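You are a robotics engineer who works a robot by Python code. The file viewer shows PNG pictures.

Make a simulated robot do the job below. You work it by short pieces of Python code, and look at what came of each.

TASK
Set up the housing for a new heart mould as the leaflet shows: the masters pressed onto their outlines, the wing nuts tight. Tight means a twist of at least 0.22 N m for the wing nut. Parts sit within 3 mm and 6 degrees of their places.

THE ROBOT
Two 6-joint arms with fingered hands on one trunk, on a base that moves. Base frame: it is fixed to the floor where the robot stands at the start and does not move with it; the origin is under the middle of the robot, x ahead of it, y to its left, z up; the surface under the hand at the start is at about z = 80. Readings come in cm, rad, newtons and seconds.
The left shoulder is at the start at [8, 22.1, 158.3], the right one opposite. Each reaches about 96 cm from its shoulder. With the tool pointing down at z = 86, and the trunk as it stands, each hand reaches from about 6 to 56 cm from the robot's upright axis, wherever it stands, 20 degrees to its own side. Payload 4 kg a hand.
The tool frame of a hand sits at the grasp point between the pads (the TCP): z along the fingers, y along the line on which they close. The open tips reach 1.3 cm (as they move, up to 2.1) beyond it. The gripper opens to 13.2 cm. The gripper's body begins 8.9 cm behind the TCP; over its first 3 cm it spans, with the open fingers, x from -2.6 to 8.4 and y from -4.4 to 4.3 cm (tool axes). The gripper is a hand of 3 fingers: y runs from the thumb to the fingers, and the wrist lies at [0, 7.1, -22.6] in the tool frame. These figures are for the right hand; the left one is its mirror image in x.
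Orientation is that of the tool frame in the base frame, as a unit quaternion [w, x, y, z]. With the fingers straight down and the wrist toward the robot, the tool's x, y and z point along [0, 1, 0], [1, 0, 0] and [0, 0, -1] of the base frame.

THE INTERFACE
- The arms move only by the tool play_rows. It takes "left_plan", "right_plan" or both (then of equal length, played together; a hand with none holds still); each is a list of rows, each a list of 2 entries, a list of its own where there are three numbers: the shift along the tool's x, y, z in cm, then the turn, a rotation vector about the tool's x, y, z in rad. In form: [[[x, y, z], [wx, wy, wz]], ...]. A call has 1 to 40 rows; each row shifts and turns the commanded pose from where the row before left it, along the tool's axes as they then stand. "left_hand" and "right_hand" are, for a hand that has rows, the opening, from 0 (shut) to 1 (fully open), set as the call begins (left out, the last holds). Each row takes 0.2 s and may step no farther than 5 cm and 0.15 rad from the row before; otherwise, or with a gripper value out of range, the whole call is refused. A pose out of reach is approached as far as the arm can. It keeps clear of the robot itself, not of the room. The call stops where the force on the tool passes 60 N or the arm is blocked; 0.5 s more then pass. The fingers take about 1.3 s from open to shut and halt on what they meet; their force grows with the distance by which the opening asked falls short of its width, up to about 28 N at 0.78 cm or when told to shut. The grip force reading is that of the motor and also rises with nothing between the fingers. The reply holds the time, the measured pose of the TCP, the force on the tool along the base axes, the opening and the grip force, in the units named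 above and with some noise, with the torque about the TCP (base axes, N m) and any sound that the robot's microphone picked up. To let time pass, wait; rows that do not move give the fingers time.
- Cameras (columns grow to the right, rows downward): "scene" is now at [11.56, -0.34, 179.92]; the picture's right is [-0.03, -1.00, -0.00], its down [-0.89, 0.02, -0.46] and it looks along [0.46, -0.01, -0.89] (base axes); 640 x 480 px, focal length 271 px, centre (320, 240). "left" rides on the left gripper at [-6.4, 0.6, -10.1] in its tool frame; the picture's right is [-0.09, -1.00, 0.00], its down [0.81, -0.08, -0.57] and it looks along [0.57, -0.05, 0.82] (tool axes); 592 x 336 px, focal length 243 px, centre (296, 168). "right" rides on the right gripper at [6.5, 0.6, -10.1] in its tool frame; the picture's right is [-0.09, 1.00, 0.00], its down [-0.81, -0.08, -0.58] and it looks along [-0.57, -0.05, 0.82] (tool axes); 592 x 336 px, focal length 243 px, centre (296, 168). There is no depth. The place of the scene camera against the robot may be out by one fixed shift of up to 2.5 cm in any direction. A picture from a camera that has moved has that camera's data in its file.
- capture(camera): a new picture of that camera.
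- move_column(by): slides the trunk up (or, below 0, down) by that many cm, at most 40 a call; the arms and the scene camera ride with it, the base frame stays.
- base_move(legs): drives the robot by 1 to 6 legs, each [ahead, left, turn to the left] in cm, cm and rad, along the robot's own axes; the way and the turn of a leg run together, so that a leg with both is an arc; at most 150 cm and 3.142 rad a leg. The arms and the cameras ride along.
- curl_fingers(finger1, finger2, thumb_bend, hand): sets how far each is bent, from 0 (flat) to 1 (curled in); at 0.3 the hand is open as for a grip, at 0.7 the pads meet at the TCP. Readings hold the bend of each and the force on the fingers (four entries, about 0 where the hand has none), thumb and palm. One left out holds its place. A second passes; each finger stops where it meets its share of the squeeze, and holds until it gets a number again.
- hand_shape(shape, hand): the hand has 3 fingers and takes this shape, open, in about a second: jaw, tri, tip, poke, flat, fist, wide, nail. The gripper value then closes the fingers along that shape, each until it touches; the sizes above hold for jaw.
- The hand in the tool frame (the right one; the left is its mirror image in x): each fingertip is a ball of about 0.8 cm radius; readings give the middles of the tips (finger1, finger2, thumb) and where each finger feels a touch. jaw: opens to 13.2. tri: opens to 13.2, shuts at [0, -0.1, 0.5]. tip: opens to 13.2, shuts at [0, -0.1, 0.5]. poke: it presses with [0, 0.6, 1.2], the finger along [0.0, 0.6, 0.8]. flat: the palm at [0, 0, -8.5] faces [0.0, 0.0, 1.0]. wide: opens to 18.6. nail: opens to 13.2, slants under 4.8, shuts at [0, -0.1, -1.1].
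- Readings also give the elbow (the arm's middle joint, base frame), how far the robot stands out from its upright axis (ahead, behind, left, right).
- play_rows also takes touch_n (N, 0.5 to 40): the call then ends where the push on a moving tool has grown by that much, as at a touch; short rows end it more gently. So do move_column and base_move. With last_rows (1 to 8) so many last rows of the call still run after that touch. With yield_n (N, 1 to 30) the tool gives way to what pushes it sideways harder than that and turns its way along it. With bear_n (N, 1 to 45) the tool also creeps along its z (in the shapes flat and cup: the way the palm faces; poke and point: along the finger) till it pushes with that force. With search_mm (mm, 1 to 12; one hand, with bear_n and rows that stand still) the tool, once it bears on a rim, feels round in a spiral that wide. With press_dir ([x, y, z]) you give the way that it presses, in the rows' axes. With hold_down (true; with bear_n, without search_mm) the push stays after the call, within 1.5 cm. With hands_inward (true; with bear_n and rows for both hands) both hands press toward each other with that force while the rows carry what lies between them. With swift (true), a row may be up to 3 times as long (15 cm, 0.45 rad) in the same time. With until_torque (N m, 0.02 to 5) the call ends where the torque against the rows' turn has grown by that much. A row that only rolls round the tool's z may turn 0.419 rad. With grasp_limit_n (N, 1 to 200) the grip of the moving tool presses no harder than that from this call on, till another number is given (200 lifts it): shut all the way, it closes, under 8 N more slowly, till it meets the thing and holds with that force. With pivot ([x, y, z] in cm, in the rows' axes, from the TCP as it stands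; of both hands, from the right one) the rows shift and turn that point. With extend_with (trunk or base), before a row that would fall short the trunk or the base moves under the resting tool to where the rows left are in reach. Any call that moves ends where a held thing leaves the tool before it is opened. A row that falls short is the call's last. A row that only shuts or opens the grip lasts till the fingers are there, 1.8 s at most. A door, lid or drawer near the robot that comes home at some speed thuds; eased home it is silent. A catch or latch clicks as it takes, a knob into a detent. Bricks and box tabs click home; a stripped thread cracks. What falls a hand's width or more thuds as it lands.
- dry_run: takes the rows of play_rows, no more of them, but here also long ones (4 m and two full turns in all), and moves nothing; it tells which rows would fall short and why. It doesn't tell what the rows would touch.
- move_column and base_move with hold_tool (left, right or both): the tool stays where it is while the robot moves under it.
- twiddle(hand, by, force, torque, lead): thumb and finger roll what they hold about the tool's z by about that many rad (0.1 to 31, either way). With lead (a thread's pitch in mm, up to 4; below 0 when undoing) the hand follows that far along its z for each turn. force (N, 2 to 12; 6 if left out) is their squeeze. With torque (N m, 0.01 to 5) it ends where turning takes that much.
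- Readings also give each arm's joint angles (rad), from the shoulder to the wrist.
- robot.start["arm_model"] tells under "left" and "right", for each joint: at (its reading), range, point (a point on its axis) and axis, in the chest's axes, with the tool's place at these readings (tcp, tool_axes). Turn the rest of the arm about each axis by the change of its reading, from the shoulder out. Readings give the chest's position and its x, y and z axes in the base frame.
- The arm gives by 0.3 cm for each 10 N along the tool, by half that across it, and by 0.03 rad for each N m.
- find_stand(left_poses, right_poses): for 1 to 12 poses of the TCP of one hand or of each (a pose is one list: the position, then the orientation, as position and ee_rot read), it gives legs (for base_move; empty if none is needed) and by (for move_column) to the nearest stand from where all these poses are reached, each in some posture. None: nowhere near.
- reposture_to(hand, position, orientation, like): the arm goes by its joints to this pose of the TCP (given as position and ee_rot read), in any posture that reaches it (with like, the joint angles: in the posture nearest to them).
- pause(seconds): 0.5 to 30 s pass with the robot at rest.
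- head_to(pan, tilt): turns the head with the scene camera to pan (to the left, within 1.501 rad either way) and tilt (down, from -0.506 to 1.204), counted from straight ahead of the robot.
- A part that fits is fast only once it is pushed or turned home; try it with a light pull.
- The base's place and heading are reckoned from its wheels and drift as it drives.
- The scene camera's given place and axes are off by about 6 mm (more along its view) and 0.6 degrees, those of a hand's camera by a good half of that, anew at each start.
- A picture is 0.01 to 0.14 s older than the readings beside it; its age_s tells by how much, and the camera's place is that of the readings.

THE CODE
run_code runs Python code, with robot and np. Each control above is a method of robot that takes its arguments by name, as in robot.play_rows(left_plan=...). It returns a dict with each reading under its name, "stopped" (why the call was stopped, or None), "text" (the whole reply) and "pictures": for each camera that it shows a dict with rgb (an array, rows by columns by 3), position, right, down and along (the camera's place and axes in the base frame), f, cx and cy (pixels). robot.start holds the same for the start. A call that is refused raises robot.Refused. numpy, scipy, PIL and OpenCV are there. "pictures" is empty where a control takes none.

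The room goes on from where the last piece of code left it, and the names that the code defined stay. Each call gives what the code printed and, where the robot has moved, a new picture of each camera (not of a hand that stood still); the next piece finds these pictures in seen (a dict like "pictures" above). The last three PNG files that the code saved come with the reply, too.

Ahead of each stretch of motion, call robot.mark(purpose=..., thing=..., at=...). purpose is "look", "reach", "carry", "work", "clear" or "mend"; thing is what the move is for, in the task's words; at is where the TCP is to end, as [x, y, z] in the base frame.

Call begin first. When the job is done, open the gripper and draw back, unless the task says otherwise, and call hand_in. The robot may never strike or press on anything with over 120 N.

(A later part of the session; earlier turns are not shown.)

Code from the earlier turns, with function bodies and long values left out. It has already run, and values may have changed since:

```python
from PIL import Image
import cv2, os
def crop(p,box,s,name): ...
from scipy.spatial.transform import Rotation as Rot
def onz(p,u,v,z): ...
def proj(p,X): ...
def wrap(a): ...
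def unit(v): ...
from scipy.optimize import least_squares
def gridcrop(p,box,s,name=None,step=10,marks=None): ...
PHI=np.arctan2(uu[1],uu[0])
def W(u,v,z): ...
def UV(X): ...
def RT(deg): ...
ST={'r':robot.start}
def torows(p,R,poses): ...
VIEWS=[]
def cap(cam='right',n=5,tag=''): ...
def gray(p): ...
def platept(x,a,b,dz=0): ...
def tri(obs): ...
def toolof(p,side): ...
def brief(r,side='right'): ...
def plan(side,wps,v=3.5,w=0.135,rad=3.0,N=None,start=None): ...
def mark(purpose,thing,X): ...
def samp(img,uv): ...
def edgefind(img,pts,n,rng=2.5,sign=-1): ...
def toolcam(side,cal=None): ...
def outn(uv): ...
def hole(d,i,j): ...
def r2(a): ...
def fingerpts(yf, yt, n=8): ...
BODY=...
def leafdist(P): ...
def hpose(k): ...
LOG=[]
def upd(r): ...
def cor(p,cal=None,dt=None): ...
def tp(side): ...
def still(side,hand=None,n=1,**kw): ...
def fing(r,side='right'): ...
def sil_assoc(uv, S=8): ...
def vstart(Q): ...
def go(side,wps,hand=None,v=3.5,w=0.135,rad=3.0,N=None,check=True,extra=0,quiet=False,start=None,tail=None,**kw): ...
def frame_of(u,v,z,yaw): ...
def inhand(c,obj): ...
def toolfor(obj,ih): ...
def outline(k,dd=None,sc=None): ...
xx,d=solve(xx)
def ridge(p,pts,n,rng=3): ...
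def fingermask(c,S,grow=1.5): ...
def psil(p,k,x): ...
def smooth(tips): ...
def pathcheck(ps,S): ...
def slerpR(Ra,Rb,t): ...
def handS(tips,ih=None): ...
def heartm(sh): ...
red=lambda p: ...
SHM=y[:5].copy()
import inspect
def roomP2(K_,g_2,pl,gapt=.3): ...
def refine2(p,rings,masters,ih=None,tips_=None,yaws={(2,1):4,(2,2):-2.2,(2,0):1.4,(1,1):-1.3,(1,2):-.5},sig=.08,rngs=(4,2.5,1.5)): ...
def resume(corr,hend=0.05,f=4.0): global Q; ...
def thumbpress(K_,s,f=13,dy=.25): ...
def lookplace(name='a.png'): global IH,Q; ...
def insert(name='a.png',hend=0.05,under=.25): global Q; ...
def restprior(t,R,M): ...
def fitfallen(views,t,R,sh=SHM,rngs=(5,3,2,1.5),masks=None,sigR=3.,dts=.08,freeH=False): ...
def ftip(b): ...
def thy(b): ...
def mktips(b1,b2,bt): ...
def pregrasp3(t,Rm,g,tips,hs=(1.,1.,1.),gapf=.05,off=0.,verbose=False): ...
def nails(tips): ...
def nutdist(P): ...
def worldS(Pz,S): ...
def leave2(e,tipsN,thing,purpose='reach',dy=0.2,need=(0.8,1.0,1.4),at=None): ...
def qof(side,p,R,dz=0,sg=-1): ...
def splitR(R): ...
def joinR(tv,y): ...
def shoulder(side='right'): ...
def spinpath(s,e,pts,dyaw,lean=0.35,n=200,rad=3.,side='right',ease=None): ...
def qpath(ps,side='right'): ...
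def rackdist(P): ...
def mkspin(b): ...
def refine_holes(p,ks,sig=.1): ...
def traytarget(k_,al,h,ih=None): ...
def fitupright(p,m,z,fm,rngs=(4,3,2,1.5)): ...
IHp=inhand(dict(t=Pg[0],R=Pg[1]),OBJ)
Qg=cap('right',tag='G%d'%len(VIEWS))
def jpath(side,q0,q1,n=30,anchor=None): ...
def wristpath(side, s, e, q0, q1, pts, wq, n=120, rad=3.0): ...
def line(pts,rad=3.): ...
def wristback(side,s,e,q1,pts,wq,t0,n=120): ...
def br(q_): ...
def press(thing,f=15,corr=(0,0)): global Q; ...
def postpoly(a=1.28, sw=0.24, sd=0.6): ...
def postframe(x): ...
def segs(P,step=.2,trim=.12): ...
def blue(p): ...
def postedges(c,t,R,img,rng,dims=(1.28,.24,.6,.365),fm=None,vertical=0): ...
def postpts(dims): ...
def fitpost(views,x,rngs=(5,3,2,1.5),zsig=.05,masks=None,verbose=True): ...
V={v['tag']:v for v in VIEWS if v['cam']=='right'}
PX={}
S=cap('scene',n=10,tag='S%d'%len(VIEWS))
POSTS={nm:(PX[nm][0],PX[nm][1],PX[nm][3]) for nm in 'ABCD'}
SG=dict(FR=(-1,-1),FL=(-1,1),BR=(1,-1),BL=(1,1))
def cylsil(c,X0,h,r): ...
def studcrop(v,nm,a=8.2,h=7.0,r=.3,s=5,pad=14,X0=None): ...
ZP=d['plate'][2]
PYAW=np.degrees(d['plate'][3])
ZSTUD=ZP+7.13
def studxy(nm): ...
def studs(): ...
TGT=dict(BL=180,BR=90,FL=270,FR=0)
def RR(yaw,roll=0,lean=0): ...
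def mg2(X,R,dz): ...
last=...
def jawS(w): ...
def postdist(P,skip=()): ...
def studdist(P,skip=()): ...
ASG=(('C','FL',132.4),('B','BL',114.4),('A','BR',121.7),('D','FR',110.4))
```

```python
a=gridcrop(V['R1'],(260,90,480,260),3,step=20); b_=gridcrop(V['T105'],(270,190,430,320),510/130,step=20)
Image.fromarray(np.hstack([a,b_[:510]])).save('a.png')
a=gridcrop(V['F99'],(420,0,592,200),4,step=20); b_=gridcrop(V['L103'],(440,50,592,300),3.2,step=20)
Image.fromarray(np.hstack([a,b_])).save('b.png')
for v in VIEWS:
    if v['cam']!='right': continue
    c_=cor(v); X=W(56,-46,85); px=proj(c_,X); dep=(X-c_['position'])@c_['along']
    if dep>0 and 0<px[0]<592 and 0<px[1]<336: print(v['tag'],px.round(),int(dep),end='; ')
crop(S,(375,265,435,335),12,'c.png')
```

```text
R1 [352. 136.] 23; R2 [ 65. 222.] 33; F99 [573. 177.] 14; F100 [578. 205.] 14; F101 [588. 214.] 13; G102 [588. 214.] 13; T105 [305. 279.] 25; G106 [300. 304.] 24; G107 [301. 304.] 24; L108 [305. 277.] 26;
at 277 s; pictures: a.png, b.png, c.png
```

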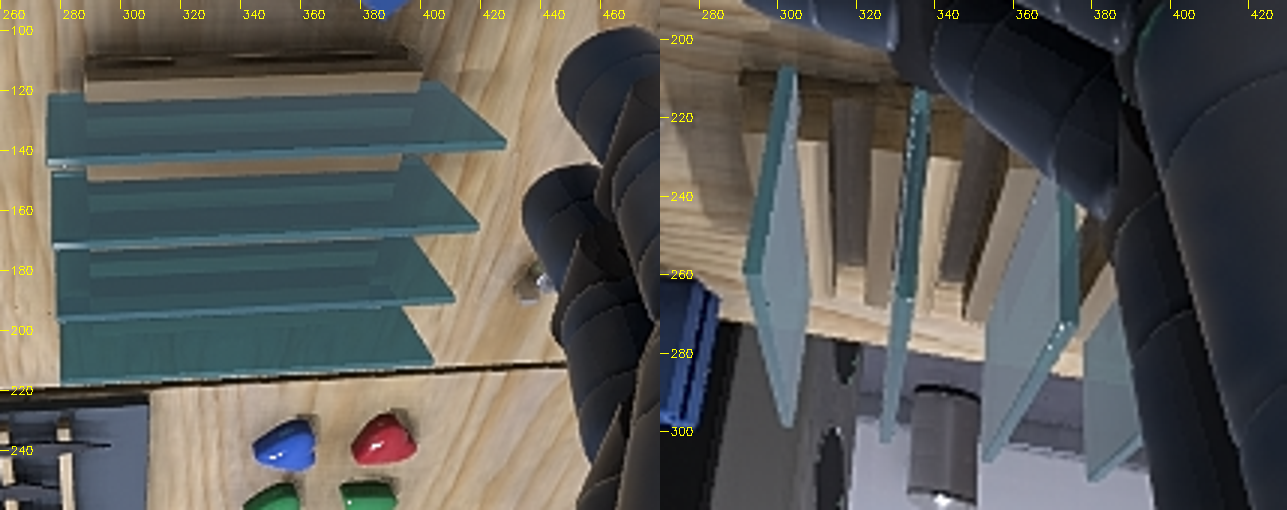

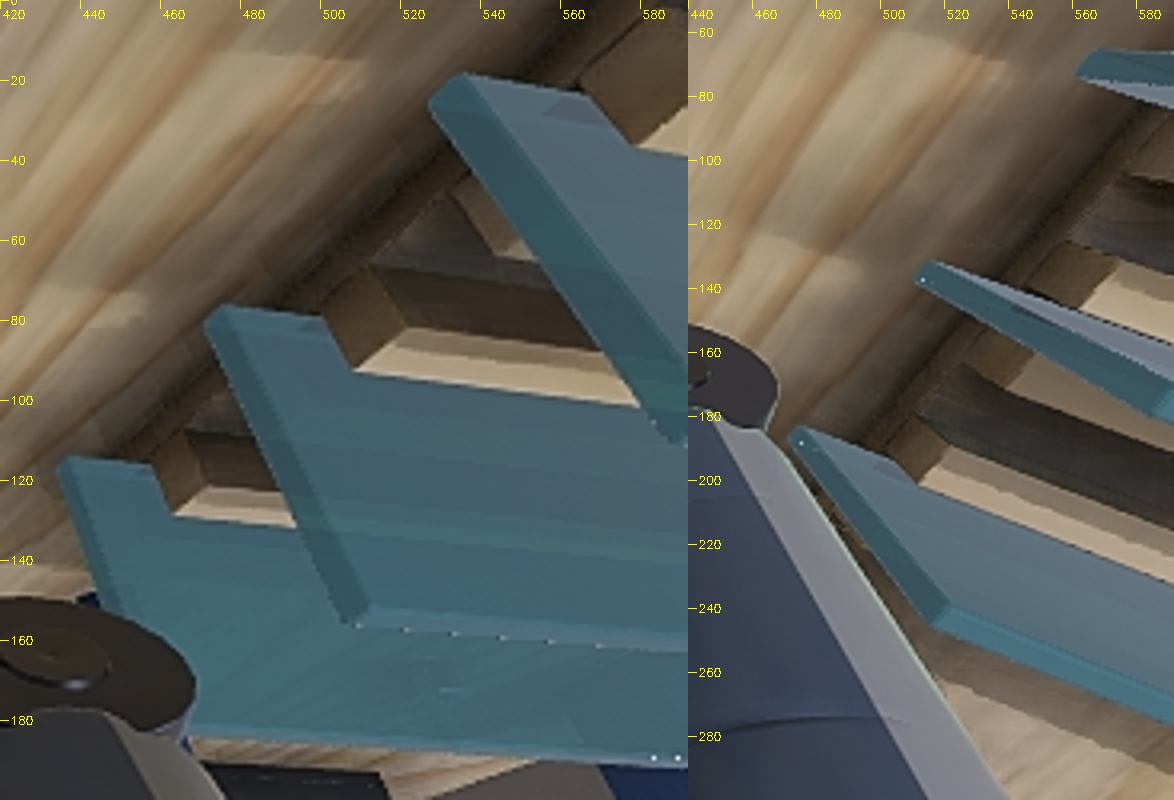

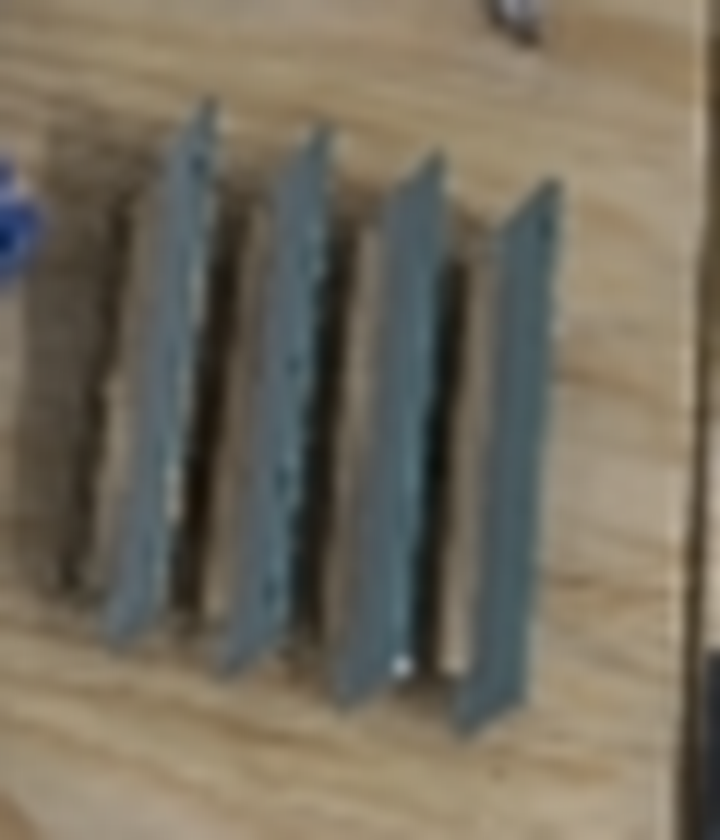

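```python
cT,cF,cL,cR=cor(V['T105']),cor(V['F99']),cor(V['L103']),cor(V['R1'])
for nm,obs in (('w1 far top',[(cT,(293.5,260)),(cL,(518,244))]),('w1 far bot',[(cT,(303,207)),(cL,(474,186)),(cF,(436.5,115.5))]),('w2 far top',[(cT,(332.5,266)),(cF,(508,154.5))]),('w2 far bot',[(cT,(336.5,213)),(cF,(474,78)),(cL,(513,135))]),('w3 far top',[(cT,(374,272.5)),(cF,(588,109))])):
    X,e_=tri([(c_,np.array(p_)) for c_,p_ in obs]); print(nm,UV(X).round(2),[a.tolist() for a in e_])
for z_ in (85.5,85.8,86.0):
    print(z_,[UV(onz(cR,*p_,z_))[:2].round(2).tolist() for p_ in ((275.5,144),(428,138.3),(277,171.3),(419.5,165.5),(279,196.2),(411.5,189.7),(280,217.5),(404.5,211))])
    print('   ',[UV(onz(cT,*p_,z_))[:2].round(2).tolist() for p_ in ((302,298),(327,302),(354,307.5),(380.5,312))])
```

```text
w1 far top [ 63.49 -45.21  85.61] [[-0.8, 0.2], [0.7, -1.6]]
w1 far bot [ 63.36 -45.21  80.57] [[-0.5, 0.0], [0.3, -0.8], [0.1, 0.1]]
w2 far top [ 63.57 -48.41  85.57] [[0.1, -0.2], [0.1, 0.3]]
w2 far bot [ 63.49 -48.42  80.69] [[0.5, -1.0], [-0.1, 1.9], [1.0, -0.3]]
w3 far top [ 63.71 -51.57  85.58] [[0.1, -0.3], [0.3, 0.6]]
85.5 [[48.64, -46.36], [63.42, -46.32], [48.63, -49.49], [63.47, -49.48], [48.68, -52.79], [63.48, -52.72], [48.65, -56.02], [63.49, -55.97]]
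    [[48.91, -45.51], [49.3, -48.67], [49.02, -52.01], [49.27, -55.12]]
85.8 [[48.65, -46.2], [63.21, -46.16], [48.64, -49.28], [63.27, -49.27], [48.69, -52.53], [63.27, -52.46], [48.66, -55.72], [63.28, -55.67]]
    [[50.53, -45.61], [50.9, -48.62], [50.63, -51.8], [50.87, -54.76]]
86.0 [[48.66, -46.09], [63.07, -46.05], [48.64, -49.14], [63.13, -49.14], [48.7, -52.36], [63.13, -52.29], [48.67, -55.52], [63.14, -55.47]]
    [[51.6, -45.67], [51.97, -48.59], [51.71, -51.67], [51.94, -54.53]]
at 277 s; pictures: none, as the robot has not moved
```

```python
def rackdist(P):
    Q_=np.maximum(np.abs(P[:,:2]-[56.13,-50.03])-[7.5,5.0],0); return (np.sqrt((Q_**2).sum(1)+np.maximum(P[:,2]-85.65,0)**2)-P[:,3]).min()
nm,st,yp=ASG[0]; thing='post (front left)'
e=(W(*PX[nm][:2],89.2),RT(yp)); print(rackdist(worldS(e,jawS(13.2))),studdist(worldS(e,jawS(13.2))),rackdist(worldS((W(*PX[nm][:2],83.7),RT(yp)),jawS(4.4))))
tN=smooth(ST['r']['right_fingertips'])
s=tp('right'); ey=unit(np.r_[s[1][:2,1],0]); a=(s[0]+ey*.2+[0,0,.4],s[1]); b=(s[0]+ey*.2+[0,0,2.4],s[1])
wps=[(W(48.5,-21.5,87.5),slerpR(s[1],e[1],.2)),(W(53,-31,89.6),slerpR(s[1],e[1],.65)),e]
s0,ps,rows=plan('right',wps,v=3.0,rad=[2.5,4],start=b); print(pathcheck(ps,handS(tN)).round(1),[round(float(qof('right',*p_,sg=1)[1]),2) for p_ in ps])
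rows=torows(*s,[a,(a[0]+[0,0,.8],a[1]),b])+rows; t=robot.dry_run(right_plan=rows)['text']; print(t[:120])
assert 'every row is in reach' in t and pathcheck(ps,handS(tN))[0]>1
mark('reach',thing,W(*PX[nm][:2],83.7))
r=upd(robot.play_rows(right_plan=rows)); brief(r)
if r['stopped'] and 'held thing' in r['stopped']:
    s=tp('right'); r=go('right',[(np.r_[s[0][:2],max(s[0][2]+.1,b[0][2])],s[1])]+wps,v=3.0,rad=[1,2.5,4],start=s)
if not r['stopped']: r=upd(robot.hand_shape(shape='jaw',hand='right')); brief(r); fing(r)
```

```text
2.4247040708209164 6.124131030928015 1.3762611609323583
[ 2.7  3.2 13.6] [0.42, 0.42, 0.43, 0.43, 0.43, 0.42, 0.42, 0.41, 0.4, 0.4, 0.4, 0.4, 0.4]
every row is in reach
right fingertips at the last pose, as now bent (base frame): [[66.6, -24.8, 89.7], [67.4, -22.5, 8
t278.2 right uvz [ 46.41 -18.88  82.32] yaw 210.5 tilt [ 5.91 20.97] F [-1.1 -1.1 -1. ] w 3.0 gf 0.0 stop: stopped in row 3 (right hand): the held thing left the tool; the commanded pose is now the measured one
   > stopped in row 3 (right hand): the held thing left the tool; the commanded pose is now the measured one
t281.4 right uvz [ 58.76 -39.51  89.22] yaw 132.5 tilt [ 0.19 -0.15] F [ 0.3  0.7 -0.4] w 3.01 gf 0.1 stop: None
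t282.3 right uvz [ 58.8  -39.49  89.25] yaw 132.5 tilt [ 0.13 -0.1 ] F [ 0.2 -0.1 -0.3] w 13.11 gf 0.0 stop: None
   tips [[1.19, 7.09, 0.73], [-1.23, 6.41, 0.93], [0.01, -7.51, 0.45]] ff [0.1, 0.1, 0.0, 0.0, 0.0, 0.0] T [0.01, -0.02, 0.0]
at 282 s; pictures: scene, right
```

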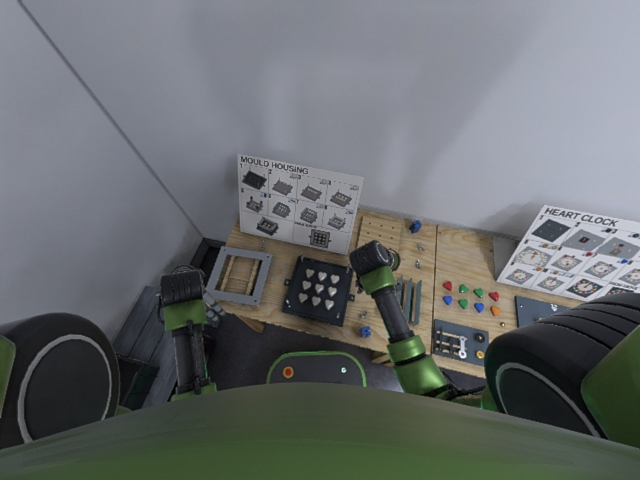

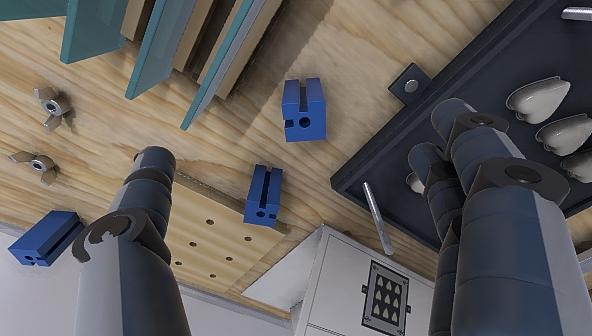

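```python
DIM=dict(a=1.29,sw=.24,sd=.6,rh=.365,H=5.0)
def postmodel(c,t,R,D_):
    # edge samples (post frame, z=0 at the top): points, tangents, a point just inside
    a,H=D_['a'],D_['H']; P,N=segs(postpoly(a,D_['sw'],D_['sd'])); th=np.linspace(0,2*np.pi,16,endpoint=False); Cc=np.c_[np.cos(th),np.sin(th)]
    P=np.vstack([P,Cc*D_['rh']]); N=np.vstack([N,-Cc]); X=[np.c_[P,0*P[:,0]]]; T_=[np.c_[-N[:,1],N[:,0],0*P[:,0]]]; O=[np.c_[N,0*P[:,0]]]
    cam=R.T@(c['position']-t); F=np.array([(1,0),(0,1),(-1,0),(0,-1)],float); vis=[(cam[:2]@f-a)>.15 for f in F]; zs=np.linspace(-.3,-H+.3,12)
    for i,f in enumerate(F):
        g_=F[(i+1)%4]; cn=(f+g_)*a
        if vis[i]!=vis[(i+1)%4]:
            X.append(np.c_[np.tile(cn,(12,1)),zs]); T_.append(np.tile([0,0,1.],(12,1))); O.append(np.tile(np.r_[g_ if vis[i] else f,0],(12,1)))
        if vis[i]:
            s_=np.r_[np.linspace(-a+.15,-.4,5),np.linspace(.4,a-.15,5)]; X.append(np.c_[f*a+s_[:,None]*g_,np.full(10,-H)]); T_.append(np.tile(np.r_[g_,0],(10,1))); O.append(np.tile([0,0,-1.],(10,1)))
    return np.vstack(X),np.vstack(T_),np.vstack(O)
def edgeobs(c,t,R,X,T_,O,img,rng,fm=None,thr=(4,12),sign=-1):
    Xw=t+X@R.T; uv=proj(c,Xw); tg=proj(c,Xw+T_@R.T*.05)-uv; tg/=np.linalg.norm(tg,axis=1)[:,None]; n=np.c_[tg[:,1],-tg[:,0]]
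    n*=np.sign((n*(proj(c,Xw+O@R.T*.05)-uv)).sum(1))[:,None]; tt_,gs=edgefind(img,uv,n,rng,sign); e=uv+n*tt_[:,None]
    w=np.clip((gs-thr[0])/thr[1],0,1)*((uv[:,0]>4)&(uv[:,0]<588)&(uv[:,1]>4)&(uv[:,1]<332))
    if fm is not None: w=w*((samp(fm,e)+samp(fm,e-n)+samp(fm,e+n))<.2)
    return n,e,w
def blue2(p): q=p['rgb'].astype(np.float32); return q[...,2]-q[...,0]
def postwire(c,t,R,D_=None):
    D_=D_ or DIM; P=np.c_[postpoly(D_['a'],D_['sw'],D_['sd']),np.zeros(12)][list(range(12))+[0]]; a=D_['a']; B=np.array([(-a,-a),(a,-a),(a,a),(-a,a),(-a,-a)]); B=np.c_[B,np.full(5,-D_['H'])]
    return [proj(c,t+P@R.T),proj(c,t+B@R.T)]
def fitpost6(c,t,R,fm=None,sig=(1.,1.,1.,3.,3.,20.),free=(),rngs=(5,3,2,1.5),pivot=(0,0,0),D_=None,verbose=True):
    D0=dict(D_ or DIM); x=np.zeros(6+len(free)); pv=np.array(pivot,float); img=blue2(c); sg=np.r_[sig[:3],np.radians(sig[3:])]
    def P_(y): R1=R@Rot.from_rotvec(y[3:6]).as_matrix(); return t+R@(y[:3]+pv)-R1@pv,R1
    def D1(y): return {**D0,**{k_:D0[k_]+y[6+i] for i,k_ in enumerate(free)}}
    for rng in rngs:
        t1,R1=P_(x); X,T_,O=postmodel(c,t1,R1,D1(x)); n,e,w=edgeobs(c,t1,R1,X,T_,O,img,rng,fm)
        def f(y):
            t2,R2=P_(y); X2=postmodel(c,t1,R1,D1(y))[0] if free else X
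            if len(X2)!=len(X): X2=X
            rr=((proj(c,t2+X2@R2.T)-e)*n).sum(1)*w*.6; return np.r_[np.sign(rr)*.3*np.sqrt(np.log1p((rr/.3)**2)),y[:6]/sg*.3]
        o=least_squares(f,x,diff_step=1e-4,x_scale=.1); x=o.x
    if verbose: print('post fit: shift',x[:3].round(2),'rot',np.degrees(x[3:6]).round(1),{k_:round(D1(x)[k_],3) for k_ in free},'rms %.2f n %d'%(np.sqrt((o.fun[:-6]**2).sum()/((w*.6)**2).sum()),(w>0).sum()))
    return P_(x)
Q=cap('right',n=10,tag='C%d'%len(VIEWS)); Q['dt']=np.array([0,0,-.08]); c=cor(Q)
t0_,R0_=postframe(PX[nm])
o1=fitpost6(c,t0_,R0_,sig=(1,1,1,.05,.05,20)); print(UV(o1[0]).round(2))
o2=fitpost6(c,t0_,R0_,sig=(1,1,1,5,5,20)); print(UV(o2[0]).round(2))
o3=fitpost6(c,t0_,R0_,sig=(1,1,.01,.05,.05,20),free=('a','sw','sd','rh','H'))
gridcrop(Q,(265,65,345,150),9,'a.png',step=20,marks=postwire(c,*o1))
```

```text
post fit: shift [-0.05 -0.06  0.07] rot [-0.  0.  0.] {} rms 0.15 n 106
[ 58.77 -39.4   85.07]
post fit: shift [-0.05 -0.06  0.08] rot [-0.1  0.1  0.1] {} rms 0.15 n 106
[ 58.77 -39.4   85.08]
post fit: shift [-0.09 -0.06  0.  ] rot [-0.   0.   0.1] {'a': np.float64(1.297), 'sw': np.float64(0.265), 'sd': np.float64(0.603), 'rh': np.float64(0.353), 'H': np.float64(5.021)} rms 0.10 n 110
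at 282 s; pictures: a.png
```

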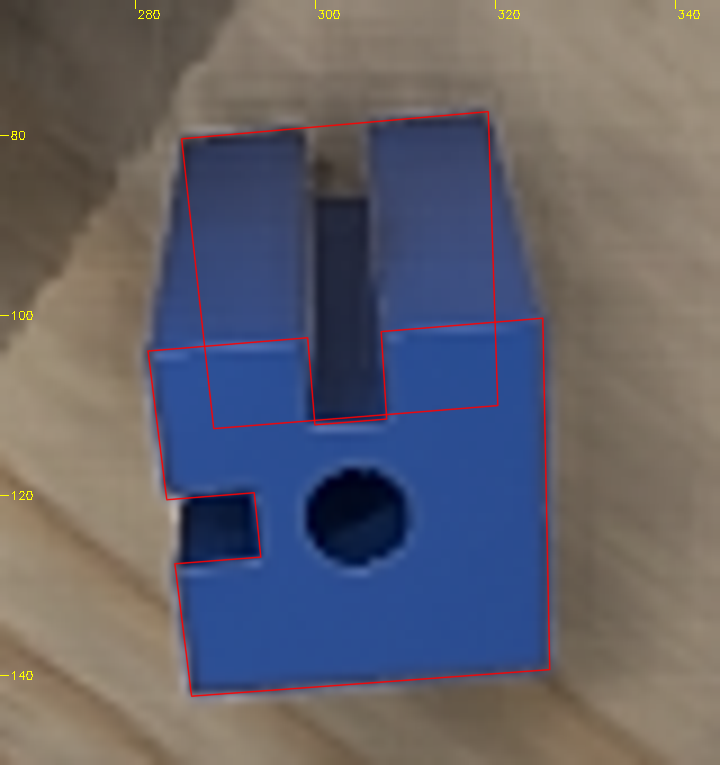

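```python
DIM=dict(a=1.3,sw=.26,sd=.6,rh=.353,H=5.0)
def lookpost(nm):
    global Q,OB
    Q=cap('right',n=8,tag='C%d'%len(VIEWS)); Q['dt']=np.array([0,0,-.08]); c=cor(Q); t_=np.array(ST['r']['right_fingertips']); w_=ST['r']['right_width']
    fm=fingermask(toolcam('right'),fingerpts(w_/2+.8,w_/2+.85,12),2)
    OB=fitpost6(c,*postframe(PX[nm]),fm=fm,sig=(1,1,.1,.05,.05,20),rngs=(8,5,3,2,1.5)); print(UV(OB[0]).round(2),'heading %.1f'%(np.degrees(np.arctan2(OB[1][1,0],OB[1][0,0])-PHI)%360))
    px=proj(c,OB[0]-[0,0,2]).astype(int); gridcrop(Q,(px[0]-45,px[1]-45,px[0]+45,px[1]+50),6,'a.png',step=20,marks=postwire(c,*OB))
def takepost(yp,depth=1.4,v=1.1):
    global IHp,Qg
    h=np.degrees(np.arctan2(OB[1][1,0],OB[1][0,0])-PHI); y=yp+((h-yp+45)%90-45); P=(OB[0]-[0,0,depth],RT(y)); s=vstart(Q)
    r=go('right',[(P[0]+[0,0,min(2.5,s[0][2]-P[0][2]-.3)],P[1]),P],hand=.33,v=v,w=.05,rad=0,start=s,grasp_limit_n=16)
    r=still('right',hand=0.0); fing(r); print(r.get('right_touch'))
    IHp=inhand(dict(t=P[0],R=P[1]),OB); Qg=cap('right',n=6,tag='G%d'%len(VIEWS)); return r
def heldpost(p,ih,sig=(.3,.3,.3,2,2,5),name=None,rngs=(4,3,2,1.5)):
    c=dict(toolcam('right')); c['rgb']=p['rgb']; fm=fingermask(c,fingerpts(2.05,2.05,12),2)
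    o=fitpost6(c,*ih,fm=fm,sig=sig,pivot=(0,0,-1.9),rngs=rngs); print('   top in tool',o[0].round(2),'foot',(o[0]-o[1][:,2]*5).round(2))
    if name: gridcrop(p,(240,70,360,240),5,name,step=20,marks=postwire(c,*o))
    return o
lookpost(nm); r=takepost(yp); IH=heldpost(Qg,IHp,name='a.png')
```

```text
post fit: shift [-0.09 -0.06 -0.02] rot [-0.  -0.   0.1] {} rms 0.11 n 108
[ 58.8  -39.37  84.98] heading 222.4
t284.3 right uvz [ 58.66 -39.28  83.68] yaw 132.6 tilt [ 0.12 -0.09] F [-0.  -0.5  0.1] w 4.2 gf 0.1 stop: None
t285.9 right uvz [ 58.66 -39.29  83.67] yaw 132.6 tilt [ 0.11 -0.09] F [-0.6  0.9  0.3] w 2.2 gf 16.0 stop: None
   > left_mean force: [0.09, 0.13, -0.34]
   > right_mean force: [0.03, 0.08, -0.1]
   > right_touch: [[1.23, 1.37, 0.48], [-1.07, 1.45, 0.57], [0.02, -1.19, 0.32]]
   tips [[1.18, 1.91, 0.5], [-1.2, 1.85, 0.47], [-0.02, -1.79, 0.37]] ff [7.9, 7.8, 0.0, 0.1, 16.7, 0.0] T [0.03, 0.02, 0.01]
[[1.23, 1.37, 0.48], [-1.07, 1.45, 0.57], [0.02, -1.19, 0.32]]
post fit: shift [-0.06 -0.03  0.09] rot [ 2.6  0.1 -1.7] {} rms 0.15 n 84
   top in tool [-0.05  0.11 -1.49] foot [-0.06 -0.11  3.51]
at 286 s; pictures: scene, right, a.png
```

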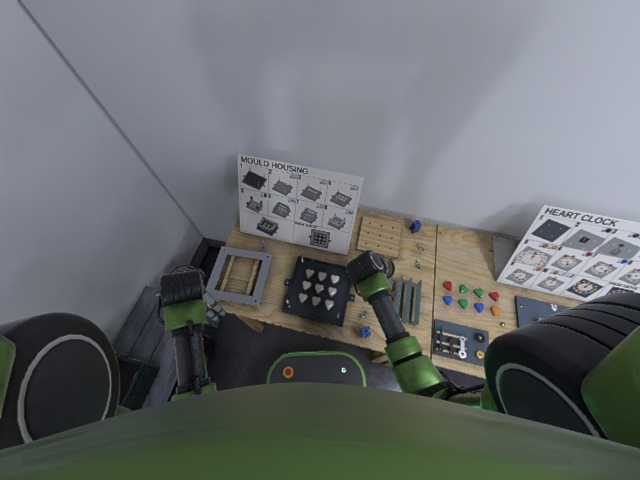

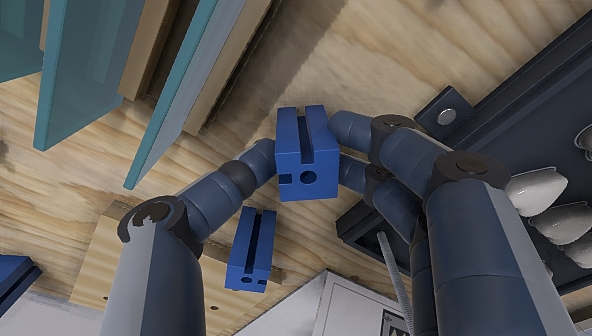

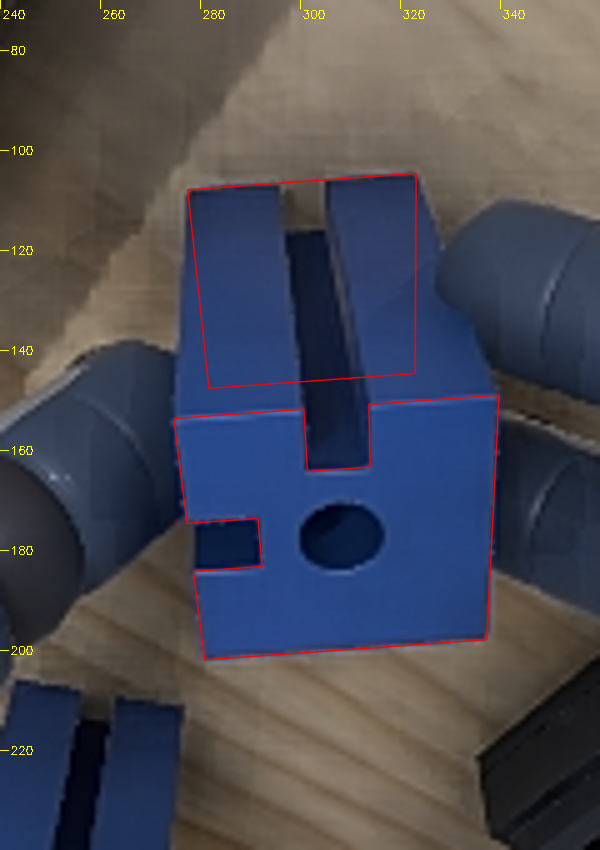

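```python
def postat(st,hfoot,ih=None,dyaw=0): sx=studxy(st); return toolfor(frame_of(sx[0],sx[1],ZP+hfoot+5.0,np.radians(TGT[st]+PYAW+dyaw)),IH if ih is None else ih)
def postS(ih): return np.vstack([np.c_[ih[0]+np.array([[a*.8,b*.8,z] for a in (-1,1) for b in (-1,1) for z in (-.5,-2.5,-4.5)])@ih[1].T,np.full(12,.72)]])
def pathclear(ps,S,skip=(),n=3):
    out=[]
    for (pa,Ra),(pb,Rb) in zip(ps[:-1],ps[1:]):
        for t in np.arange(1,n+1)/n:
            P=worldS((pa*(1-t)+pb*t,slerpR(Ra,Rb,t)),S); out.append([studdist(P),postdist(P,skip),leafdist(P),rackdist(P)])
    return np.min(out,0).round(1)
def carrypost(pts,v=3.0,rad=(2,5,2.5),h=8.3):
    s=tp('right'); e=postat(st,h); L=np.r_[0,np.cumsum([np.linalg.norm(b-a) for a,b in zip([s[0]]+pts,pts+[e[0]])])]; f=np.clip((L[1:-1]-L[1])/(L[-2]-L[1]),0,1)
    wps=[(p_,slerpR(s[1],e[1],t_)) for p_,t_ in zip(pts,f)]+[e]; s0,ps,rows=plan('right',wps,v=v,rad=list(rad),start=s); S_=np.vstack([jawS(2.3),postS(IH)])
    cl=pathclear([s]+ps,S_,[nm]); mg=[round(float(qof('right',*p_,sg=np.sign(ST['r']['right_joint angles'][5]))[1]),2) for p_ in ps]; print(len(ps),'clear stud/post/leaf/rack',cl,min(mg))
    assert cl.min()>.8 and min(mg)>.05
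    mark('carry',thing,postat(st,0)[0]); r=go('right',wps,v=v,rad=list(rad),start=s); fing(r); return r
s=tp('right'); e=postat(st,8.3); print(UV(e[0]))
r=carrypost([s[0]+[0,0,4.5],W(52,-28,91),e[0]+W(1.5,-3,.8)])
Q=cap('right',n=8,tag='P%d'%len(VIEWS)); IH=heldpost(Q,IH,name='a.png')
```

```text
[ 44.61440586 -14.14683198  93.48867286]
13 clear stud/post/leaf/rack [ 0.9  5.3 12.6  2. ] 0.33
t289.1 right uvz [ 44.65 -14.11  93.52] yaw 182.5 tilt [-2.68 -0.18] F [-0.   0.7 -0.6] w 2.07 gf 15.5 stop: None
   > right_touch: [[1.22, 1.35, 0.49], [-1.07, 1.39, 0.53], [0.07, -1.3, 0.47]]
   tips [[1.19, 1.85, 0.57], [-1.2, 1.85, 0.47], [0.09, -1.85, 0.32]] ff [7.4, 6.8, 0.0, 0.1, 16.3, 0.0] T [0.03, -0.04, 0.02]
post fit: shift [-0.02  0.06 -0.04] rot [-0.9 -0.1  0.3] {} rms 0.18 n 76
   top in tool [-0.07  0.02 -1.45] foot [-0.07 -0.13  3.54]
at 289 s; pictures: scene, right, a.png
```

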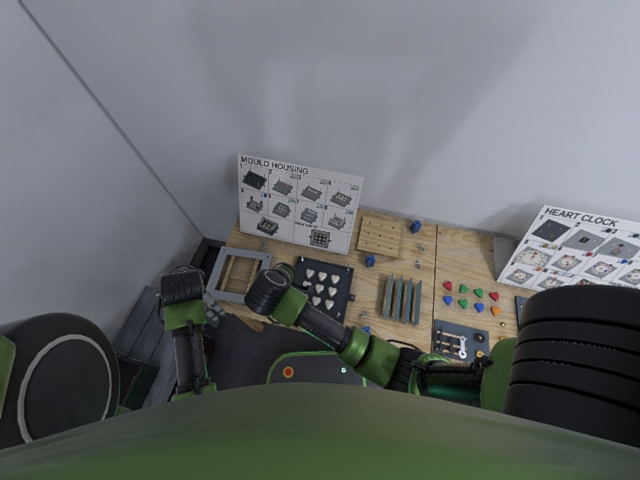

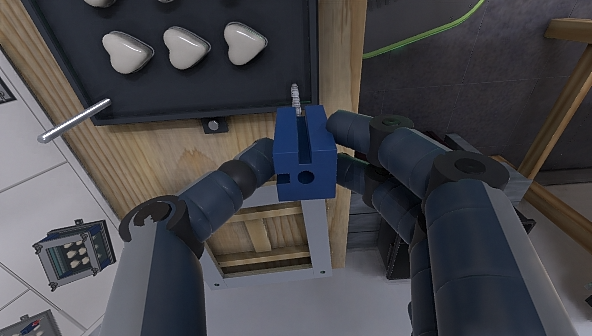

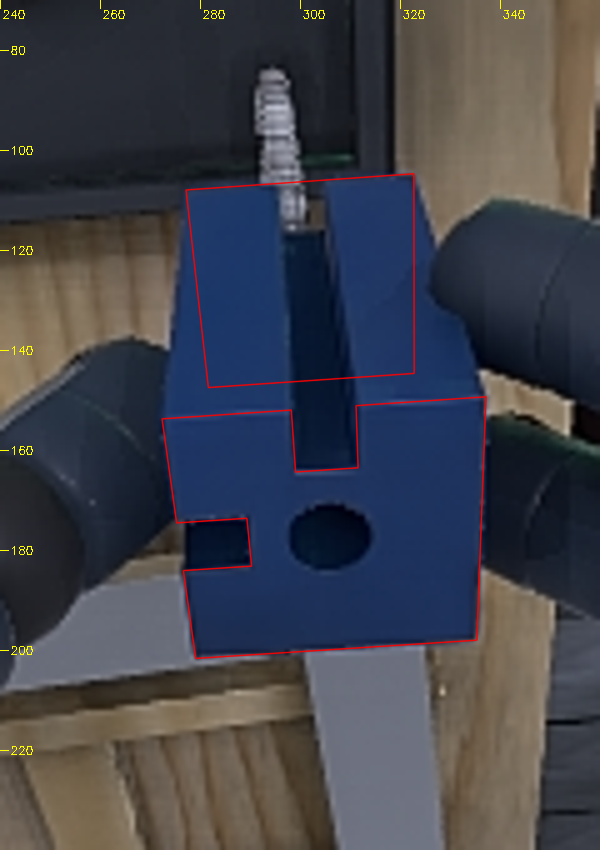

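```python
YAWS={(2,1):4,(2,2):-2.3,(2,0):1.4,(1,1):-1.3,(1,2):-1.3,(0,0):1.5,(0,1):0.1,(0,2):.7,(1,0):0}
def cor(p,cal=None,dt=None,dr=None):
    side=p['cam']
    if 't0' not in p:
        t,R=toolof(p,side); p['t0']=(t+p['tool'][0])/2; p['R']=R
    t=p['t0']+(p.get('dt',0) if dt is None else dt); R=p['R']; dr=p.get('dr') if dr is None else dr
    if dr is not None: R=Rot.from_rotvec(dr).as_matrix()@R
    c=toolcam(side,cal); q=dict(p); q['position']=t+R@c['position']
    for k in ('right','down','along'): q[k]=R@c[k]
    q['t']=t; q['R']=R
    return q
def polymask(polys,grow=2):
    m=np.zeros((336,592),np.uint8)
    for P in polys: cv2.fillConvexPoly(m,np.round(cv2.convexHull(np.asarray(P,np.float32))[:,0]).astype(np.int32),1)
    return cv2.dilate(m,np.ones((2*grow+1,)*2,np.uint8)).astype(np.float32)
SEATED={}
def refineS(p,occ,rngs=(3,2,1.5),sig=.1,sigr=.15,studz=None,verbose=True):
    p['dt']=np.array([0,0,-.08]); p['dr']=np.zeros(3); M=heartm(SHM); img=red(p); gi=gray(p)
    for rng in rngs:
        c=cor(p); obs=[]; oc=occ.copy(); nm_=0; ns_=0
        for st_,ob in SEATED.items():
            if min((ob[0]-c['position'])@c['along'],(ob[0]-[0,0,5]-c['position'])@c['along'])>2: oc=np.maximum(oc,polymask([np.vstack(postwire(c,*ob))]))
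        for st_ in SG:
            sx=studxy(st_); zs=np.linspace(5.2 if st_ in SEATED else .4,6.9,5 if st_ in SEATED else 18) if studz is None else np.linspace(studz,6.9,5); A_=W(sx[0],sx[1],ZP)+zs[:,None]*[0,0,1.]
            if ((A_-c['position'])@c['along']).min()<2: continue
            v_=c['position']-A_[0]; v_[2]=0; L=np.linalg.norm(v_); v_/=L; sd=np.array([-v_[1],v_[0],0]); ca=.3/L
            for sg_ in (1,-1):
                o_=sd*sg_*np.sqrt(1-ca*ca)+v_*ca; X=A_+o_*.29; n,e,w=edgeobs(c,np.zeros(3),np.eye(3),X,np.tile([0,0,1.],(len(X),1)),np.tile(o_,(len(X),1)),gi,min(rng,2),oc if st_ not in SEATED else occ,thr=(10,25),sign=0); obs.append((X,n,e,w*.7)); ns_+=(w>0).sum()
            oc=np.maximum(oc,polymask([cylsil(c,W(sx[0],sx[1],ZP),7.1,.3)],1))
        for j in sorted(YAWS,key=lambda j:np.linalg.norm(hole(d,*j)-c['position'])):
            hp=hpose(j); t,R=frame_of(hp[0],hp[1],ZP+.01,hp[2]+np.radians(YAWS[j])); X=t+M@R.T
            if (t-c['position'])@c['along']<3: continue
            uv=proj(c,X)
            if uv.min()<4 or uv[...,0].max()>588 or uv[...,1].max()>332: continue
            kk,n,sl=sil_assoc(uv); pts=uv.reshape(-1,2)[kk]; tt_,gs=edgefind(img,pts,n,min(rng,2.5)); e=pts+n*tt_[:,None]; ok=(kk>=216)&(gs>20)&(samp(oc,e)<.3)&(samp(oc,e+2*n)<.3)&(samp(img,e+2.5*n)<80)
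            obs.append((X.reshape(-1,3)[kk],n,e,ok*.5)); nm_+=ok.sum()
            Xr=outline(j); uvr=proj(c,Xr); nr=outn(uvr); er,okr=ridge(p,uvr,nr,min(rng,1.5)); m=polymask([sl],1); okr&=(samp(oc,er)<.3)&(samp(m,er)<.3); obs.append((Xr,nr,er,okr*.7)); oc=np.maximum(oc,m)
        X,n,e,w=[np.concatenate(a) for a in zip(*obs)]; ok=w>0; X,n,e,w=X[ok],n[ok],e[ok],w[ok]
        o=least_squares(lambda y: np.r_[((proj(cor(p,dt=y[:3],dr=y[3:]),X)-e)*n).sum(1)*.5*w,(y[:3]-[0,0,-.08])/sig*.3,y[3:]/np.radians(sigr)*.3],np.r_[p['dt'],p['dr']],loss='soft_l1',f_scale=.2,x_scale=[.1]*3+[.005]*3); p['dt']=o.x[:3]; p['dr']=o.x[3:]
    if verbose: print('view fit: masters %d studs %d all %d rms %.2f dt'%(nm_,ns_,len(X),np.sqrt((o.fun[:-6]**2).sum()/((.5*w)**2).sum())),UV(o.x[:3]).round(2),'dr',np.degrees(UV(o.x[3:])).round(2))
def poststate(t,R):
    top=t+R@IH[0]; Ro=R@IH[1]; foot=top-Ro[:,2]*5; sx=studxy(st)
    return 'foot off',(UV(foot)[:2]-sx).round(2),'h %.2f'%(foot[2]-ZP),'top off',(UV(top)[:2]-sx).round(2),'turn %.1f'%np.degrees(wrap(np.arctan2(Ro[1,0],Ro[0,0])-PHI-np.radians(TGT[st]+PYAW)))
def lookstud(name='a.png',refit=True):
    global Q,IH
    Q=cap('right',n=8,tag='P%d'%len(VIEWS))
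    if refit: IH=heldpost(Q,IH)
    c0=toolcam('right'); occ=np.maximum(fingermask(c0,fingerpts(2.05,2.05,12),4).astype(np.float32),polymask([np.vstack(postwire(c0,*IH))]))
    refineS(Q,occ); c=cor(Q); print(poststate(c['t'],c['R']))
    gridcrop(Q,(230,50,370,210),6,name,step=20,marks=postwire(c0,*IH)+[cylsil(c,W(*studxy(st),ZP),7.1,.3)])
lookstud(); c=cor(Q); gridcrop(Q,(20,0,340,160),4,'b.png',step=20,marks=[cylsil(c,W(*studxy(s_),ZP),7.1,.3) for s_ in ('FL','BL')]+[psil(Q,j,[0,0,0,YAWS[j]]) for j in ((0,2),(1,2),(2,2))])
```

```text
post fit: shift [ 0. -0.  0.] rot [-0.   0.   0.1] {} rms 0.18 n 75
   top in tool [-0.07  0.02 -1.46] foot [-0.07 -0.13  3.54]
view fit: masters 80 studs 58 all 138 rms 0.61 dt [-0.14 -0.04 -0.06] dr [ 0.1   0.09 -0.33]
('foot off', array([-0.11,  0.02]), 'h 8.23', 'top off', array([-0.01,  0.02]), 'turn -0.2')
at 289 s; pictures: a.png, b.png
```

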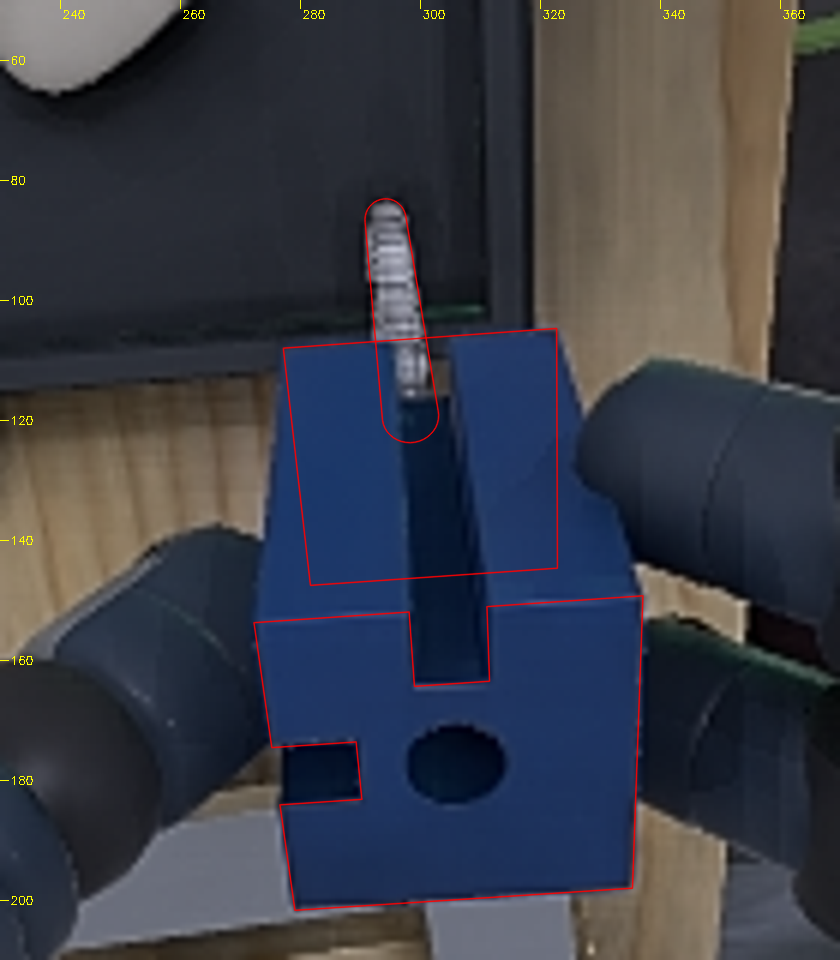

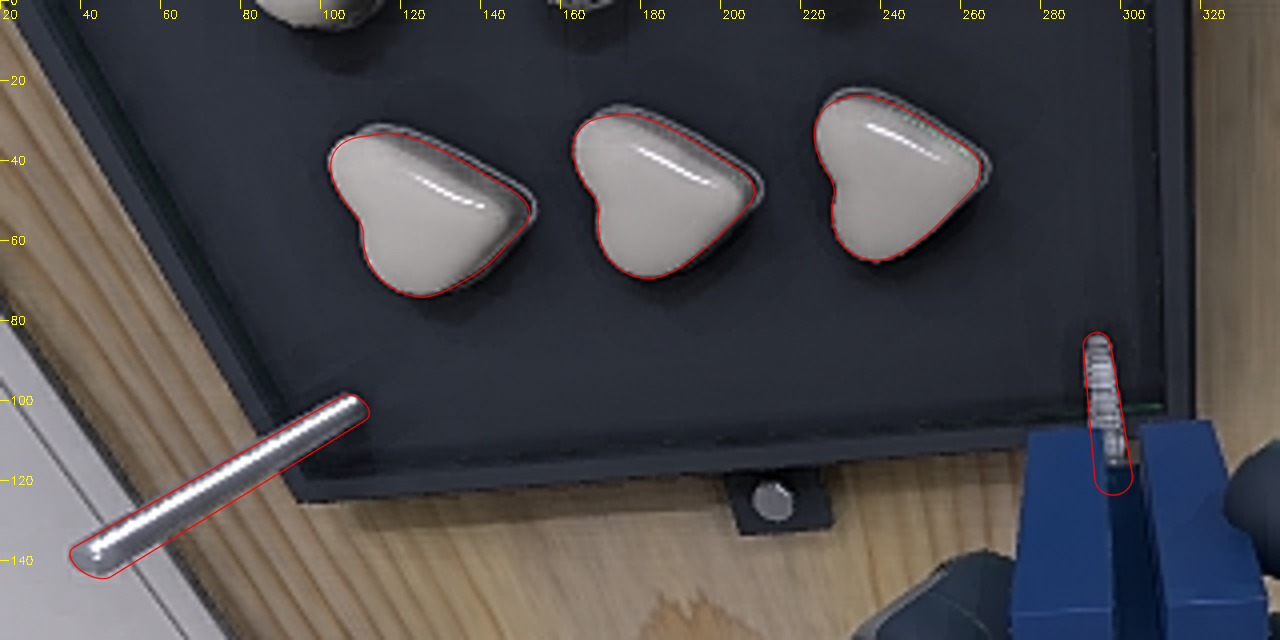

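```python
src=inspect.getsource(refineS).replace("studz=None,verbose=True):","studz=None,verbose=True,use=None):").replace("obs.append((X,n,e,w*.7)); ns_+=(w>0).sum()","w=w*(use is None or st_ in use); obs.append((X,n,e,w*.7)); ns_+=(w>0).sum()"); 
import linecache
def define(src):
    fn='<def%d>'%len(linecache.cache); linecache.cache[fn]=(len(src),None,src.splitlines(True),fn); exec(compile(src,fn,'exec'),globals())
define(src)
c0=toolcam('right'); occ=np.maximum(fingermask(c0,fingerpts(2.05,2.05,12),4).astype(np.float32),polymask([np.vstack(postwire(c0,*IH))]))
for use in ((),('FL',)):
    refineS(Q,occ,use=use); c=cor(Q); print(poststate(c['t'],c['R']))
gridcrop(Q,(270,72,330,132),14,'a.png',step=10,marks=postwire(c0,*IH)+[cylsil(c,W(*studxy(st),ZP),7.1,.3)])
```

```text
view fit: masters 82 studs 0 all 82 rms 0.22 dt [-0.13 -0.03 -0.14] dr [-0.01  0.05 -0.03]
('foot off', array([-0.09,  0.02]), 'h 8.15', 'top off', array([-0.  ,  0.03]), 'turn 0.1')
view fit: masters 88 studs 22 all 110 rms 0.31 dt [-0.16 -0.05 -0.1 ] dr [-0.02  0.05 -0.  ]
('foot off', array([-0.12,  0.01]), 'h 8.19', 'top off', array([-0.03,  0.02]), 'turn 0.1')
at 289 s; pictures: a.png
```

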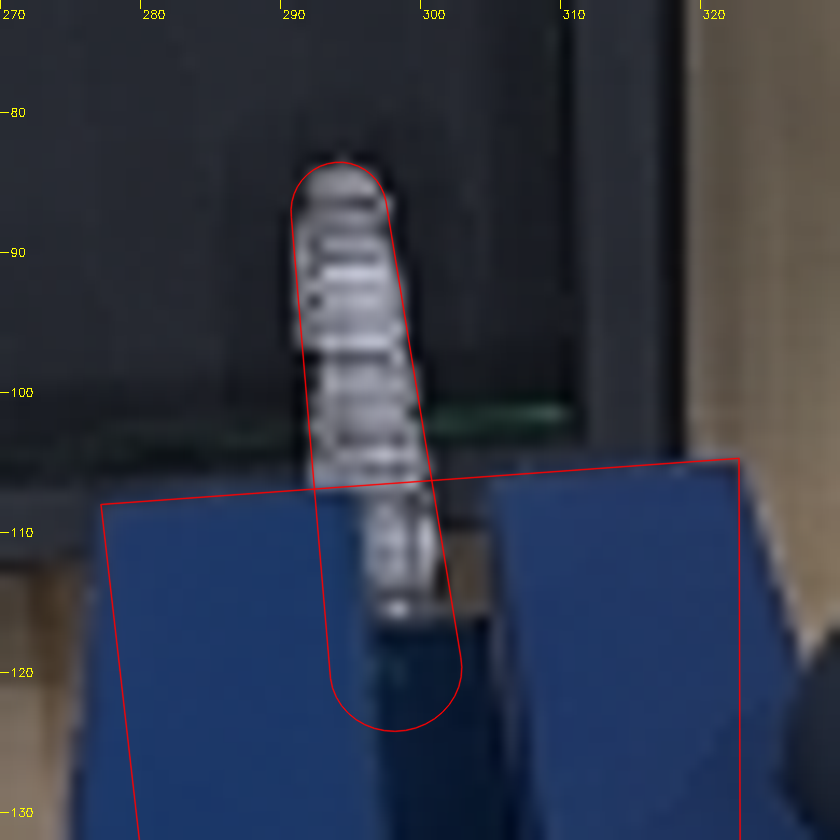

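```python
def slidepost(under=.25,f=6,corr=(0,0)):
    s=vstart(Q); T1=postat(st,7.6); foot=s[0]+s[1]@(IH[0]-IH[1][:,2]*5); o=foot-W(*studxy(st),0); o[2]=0; o=o*under+W(*corr,0)
    h0=foot[2]-ZP; ps=[(T1[0]+o+[0,0,max(0,(h0-7.6)/2)],T1[1]),(T1[0]+o,T1[1])]; h=7.6
    for dz in [.2]*5+[.5]*11+[.25]*2+[.15]*7: h-=dz; ps.append((T1[0]+o*np.clip((h-3)/3.5,0,1)+[0,0,h-7.6],T1[1]))
    r=upd(robot.play_rows(right_plan=torows(*s,ps),touch_n=f)); brief(r); fing(r); print(poststate(*tp('right'))); return r
r=slidepost()
```

```text
t291.3 right uvz [ 44.84 -14.22  92.25] yaw 182.5 tilt [-1.79 -0.07] F [ 0.3 -0.2  0.7] w 1.97 gf 16.1 stop: stopped in row 8 (right hand): the force on the tool changed by as much as was asked; the commanded pose now lies on the row's line, as far along as the tool got
   > right_touch: [[1.08, 1.11, 0.38], [-1.2, 1.13, 0.4], [-0.07, -1.35, 0.12]]
   > stopped in row 8 (right hand): the force on the tool changed by as much as was asked; the commanded pose now lies on the row's line, as far along as the tool got
   tips [[1.22, 1.64, 0.43], [-1.19, 1.71, 0.43], [-0.05, -1.62, 0.31]] ff [7.0, 7.9, 0.0, 0.0, 42.8, 0.1] T [-0.04, -0.01, 0.01]
('foot off', array([ 0.29, -0.05]), 'h 7.02', 'top off', array([ 0.3 , -0.06]), 'turn 0.0')
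at 291 s; pictures: scene, right
```

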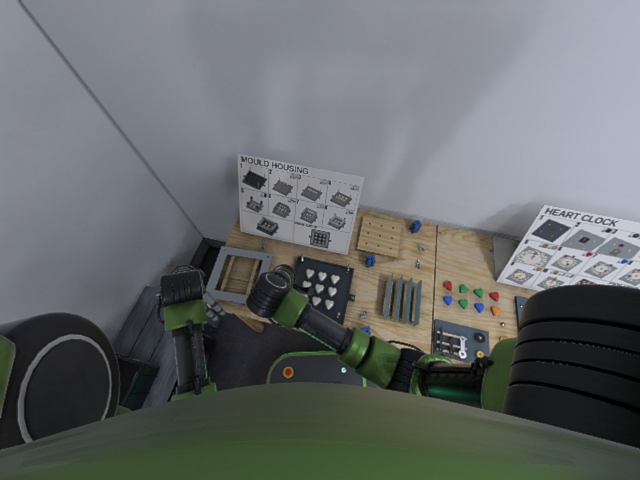

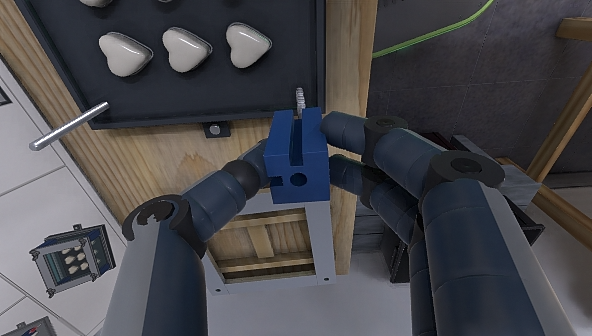

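```python
define(inspect.getsource(lookstud).replace("refineS(Q,occ)","refineS(Q,occ,use=(st,))").replace("IH=heldpost(Q,IH)","IH=heldpost(Q,IH,rngs=(8,5,3,2,1.5))"))
IHold=IH; lookstud(); print(ST['r']['text'])
```

```text
post fit: shift [-0.05  0.23  0.09] rot [-2.5  1.2  2.5] {} rms 0.18 n 79
   top in tool [-0.08 -0.3  -1.56] foot [-0.19 -0.23  3.44]
view fit: masters 92 studs 18 all 110 rms 0.24 dt [-0.12  0.06 -0.05] dr [0.01 0.04 0.06]
('foot off', array([0.26, 0.12]), 'h 7.07', 'top off', array([0.5 , 0.02]), 'turn 2.6')
t: 291.3
left_position: [35.09, 17.97, 93.98]
left_ee_rot: [0.002, 0.986, -0.165, -0.002]
left_contact_force: [-0.3, 0.0, 0.0]
left_wrist_torque: [0.01, 0.0, -0.01]
left_width: 13.22
left_finger_force: 0.0
left_shape: jaw
left_bend: [0.3, 0.3, 0.3]
left_finger forces: [0.0, 0.0, 0.0, 0.0, 0.1, 0.0]
left_fingertips: [[-1.18, 7.35, 0.46], [1.2, 7.31, 0.56], [0.04, -7.4, 0.4]]
left_joint angles: [0.236, -0.48, 0.0, 2.224, -0.323, -1.122, -2.635]
left_elbow: [8.59, -12.79, 114.42]
right_position: [46.95, -2.45, 92.29]
right_ee_rot: [0.012, 0.804, -0.594, -0.009]
right_contact_force: [0.3, -0.1, 0.7]
right_wrist_torque: [-0.04, -0.01, 0.01]
right_width: 1.97
right_finger_force: 16.1
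right_shape: jaw
right_bend: [0.65, 0.65, 0.65]
right_finger forces: [7.0, 7.9, 0.0, 0.0, 42.8, 0.1]
right_fingertips: [[1.22, 1.64, 0.43], [-1.19, 1.71, 0.43], [-0.05, -1.62, 0.31]]
right_touch: [[1.08, 1.11, 0.38], [-1.2, 1.13, 0.4], [-0.07, -1.35, 0.12]]
right_joint angles: [-1.035, -0.045, 0.0, 1.82, 2.506, 1.553, 1.22]
right_elbow: [41.32, -38.8, 111.84]
right joints allow a turn about the tool's z of: [0.698, -0.698]
trunk travel left (down, up): [-74.8, 9.2]
robot x, y, heading: [23.23, -26.03, 0.538]
stands out: [40.5, 29.0, 38.5, 31.8]
chest position: [23.05, -25.87, 149.55]
chest axes: [[0.8561, 0.5168, -0.0009], [-0.5168, 0.8561, -0.0007], [0.0004, 0.0011, 1.0]]
head pan, tilt: [-0.026, 1.086]
stopped in row 8 (right hand): the force on the tool changed by as much as was asked; the commanded pose now lies on the row's line, as far along as the tool got
at 291 s; pictures: a.png
```

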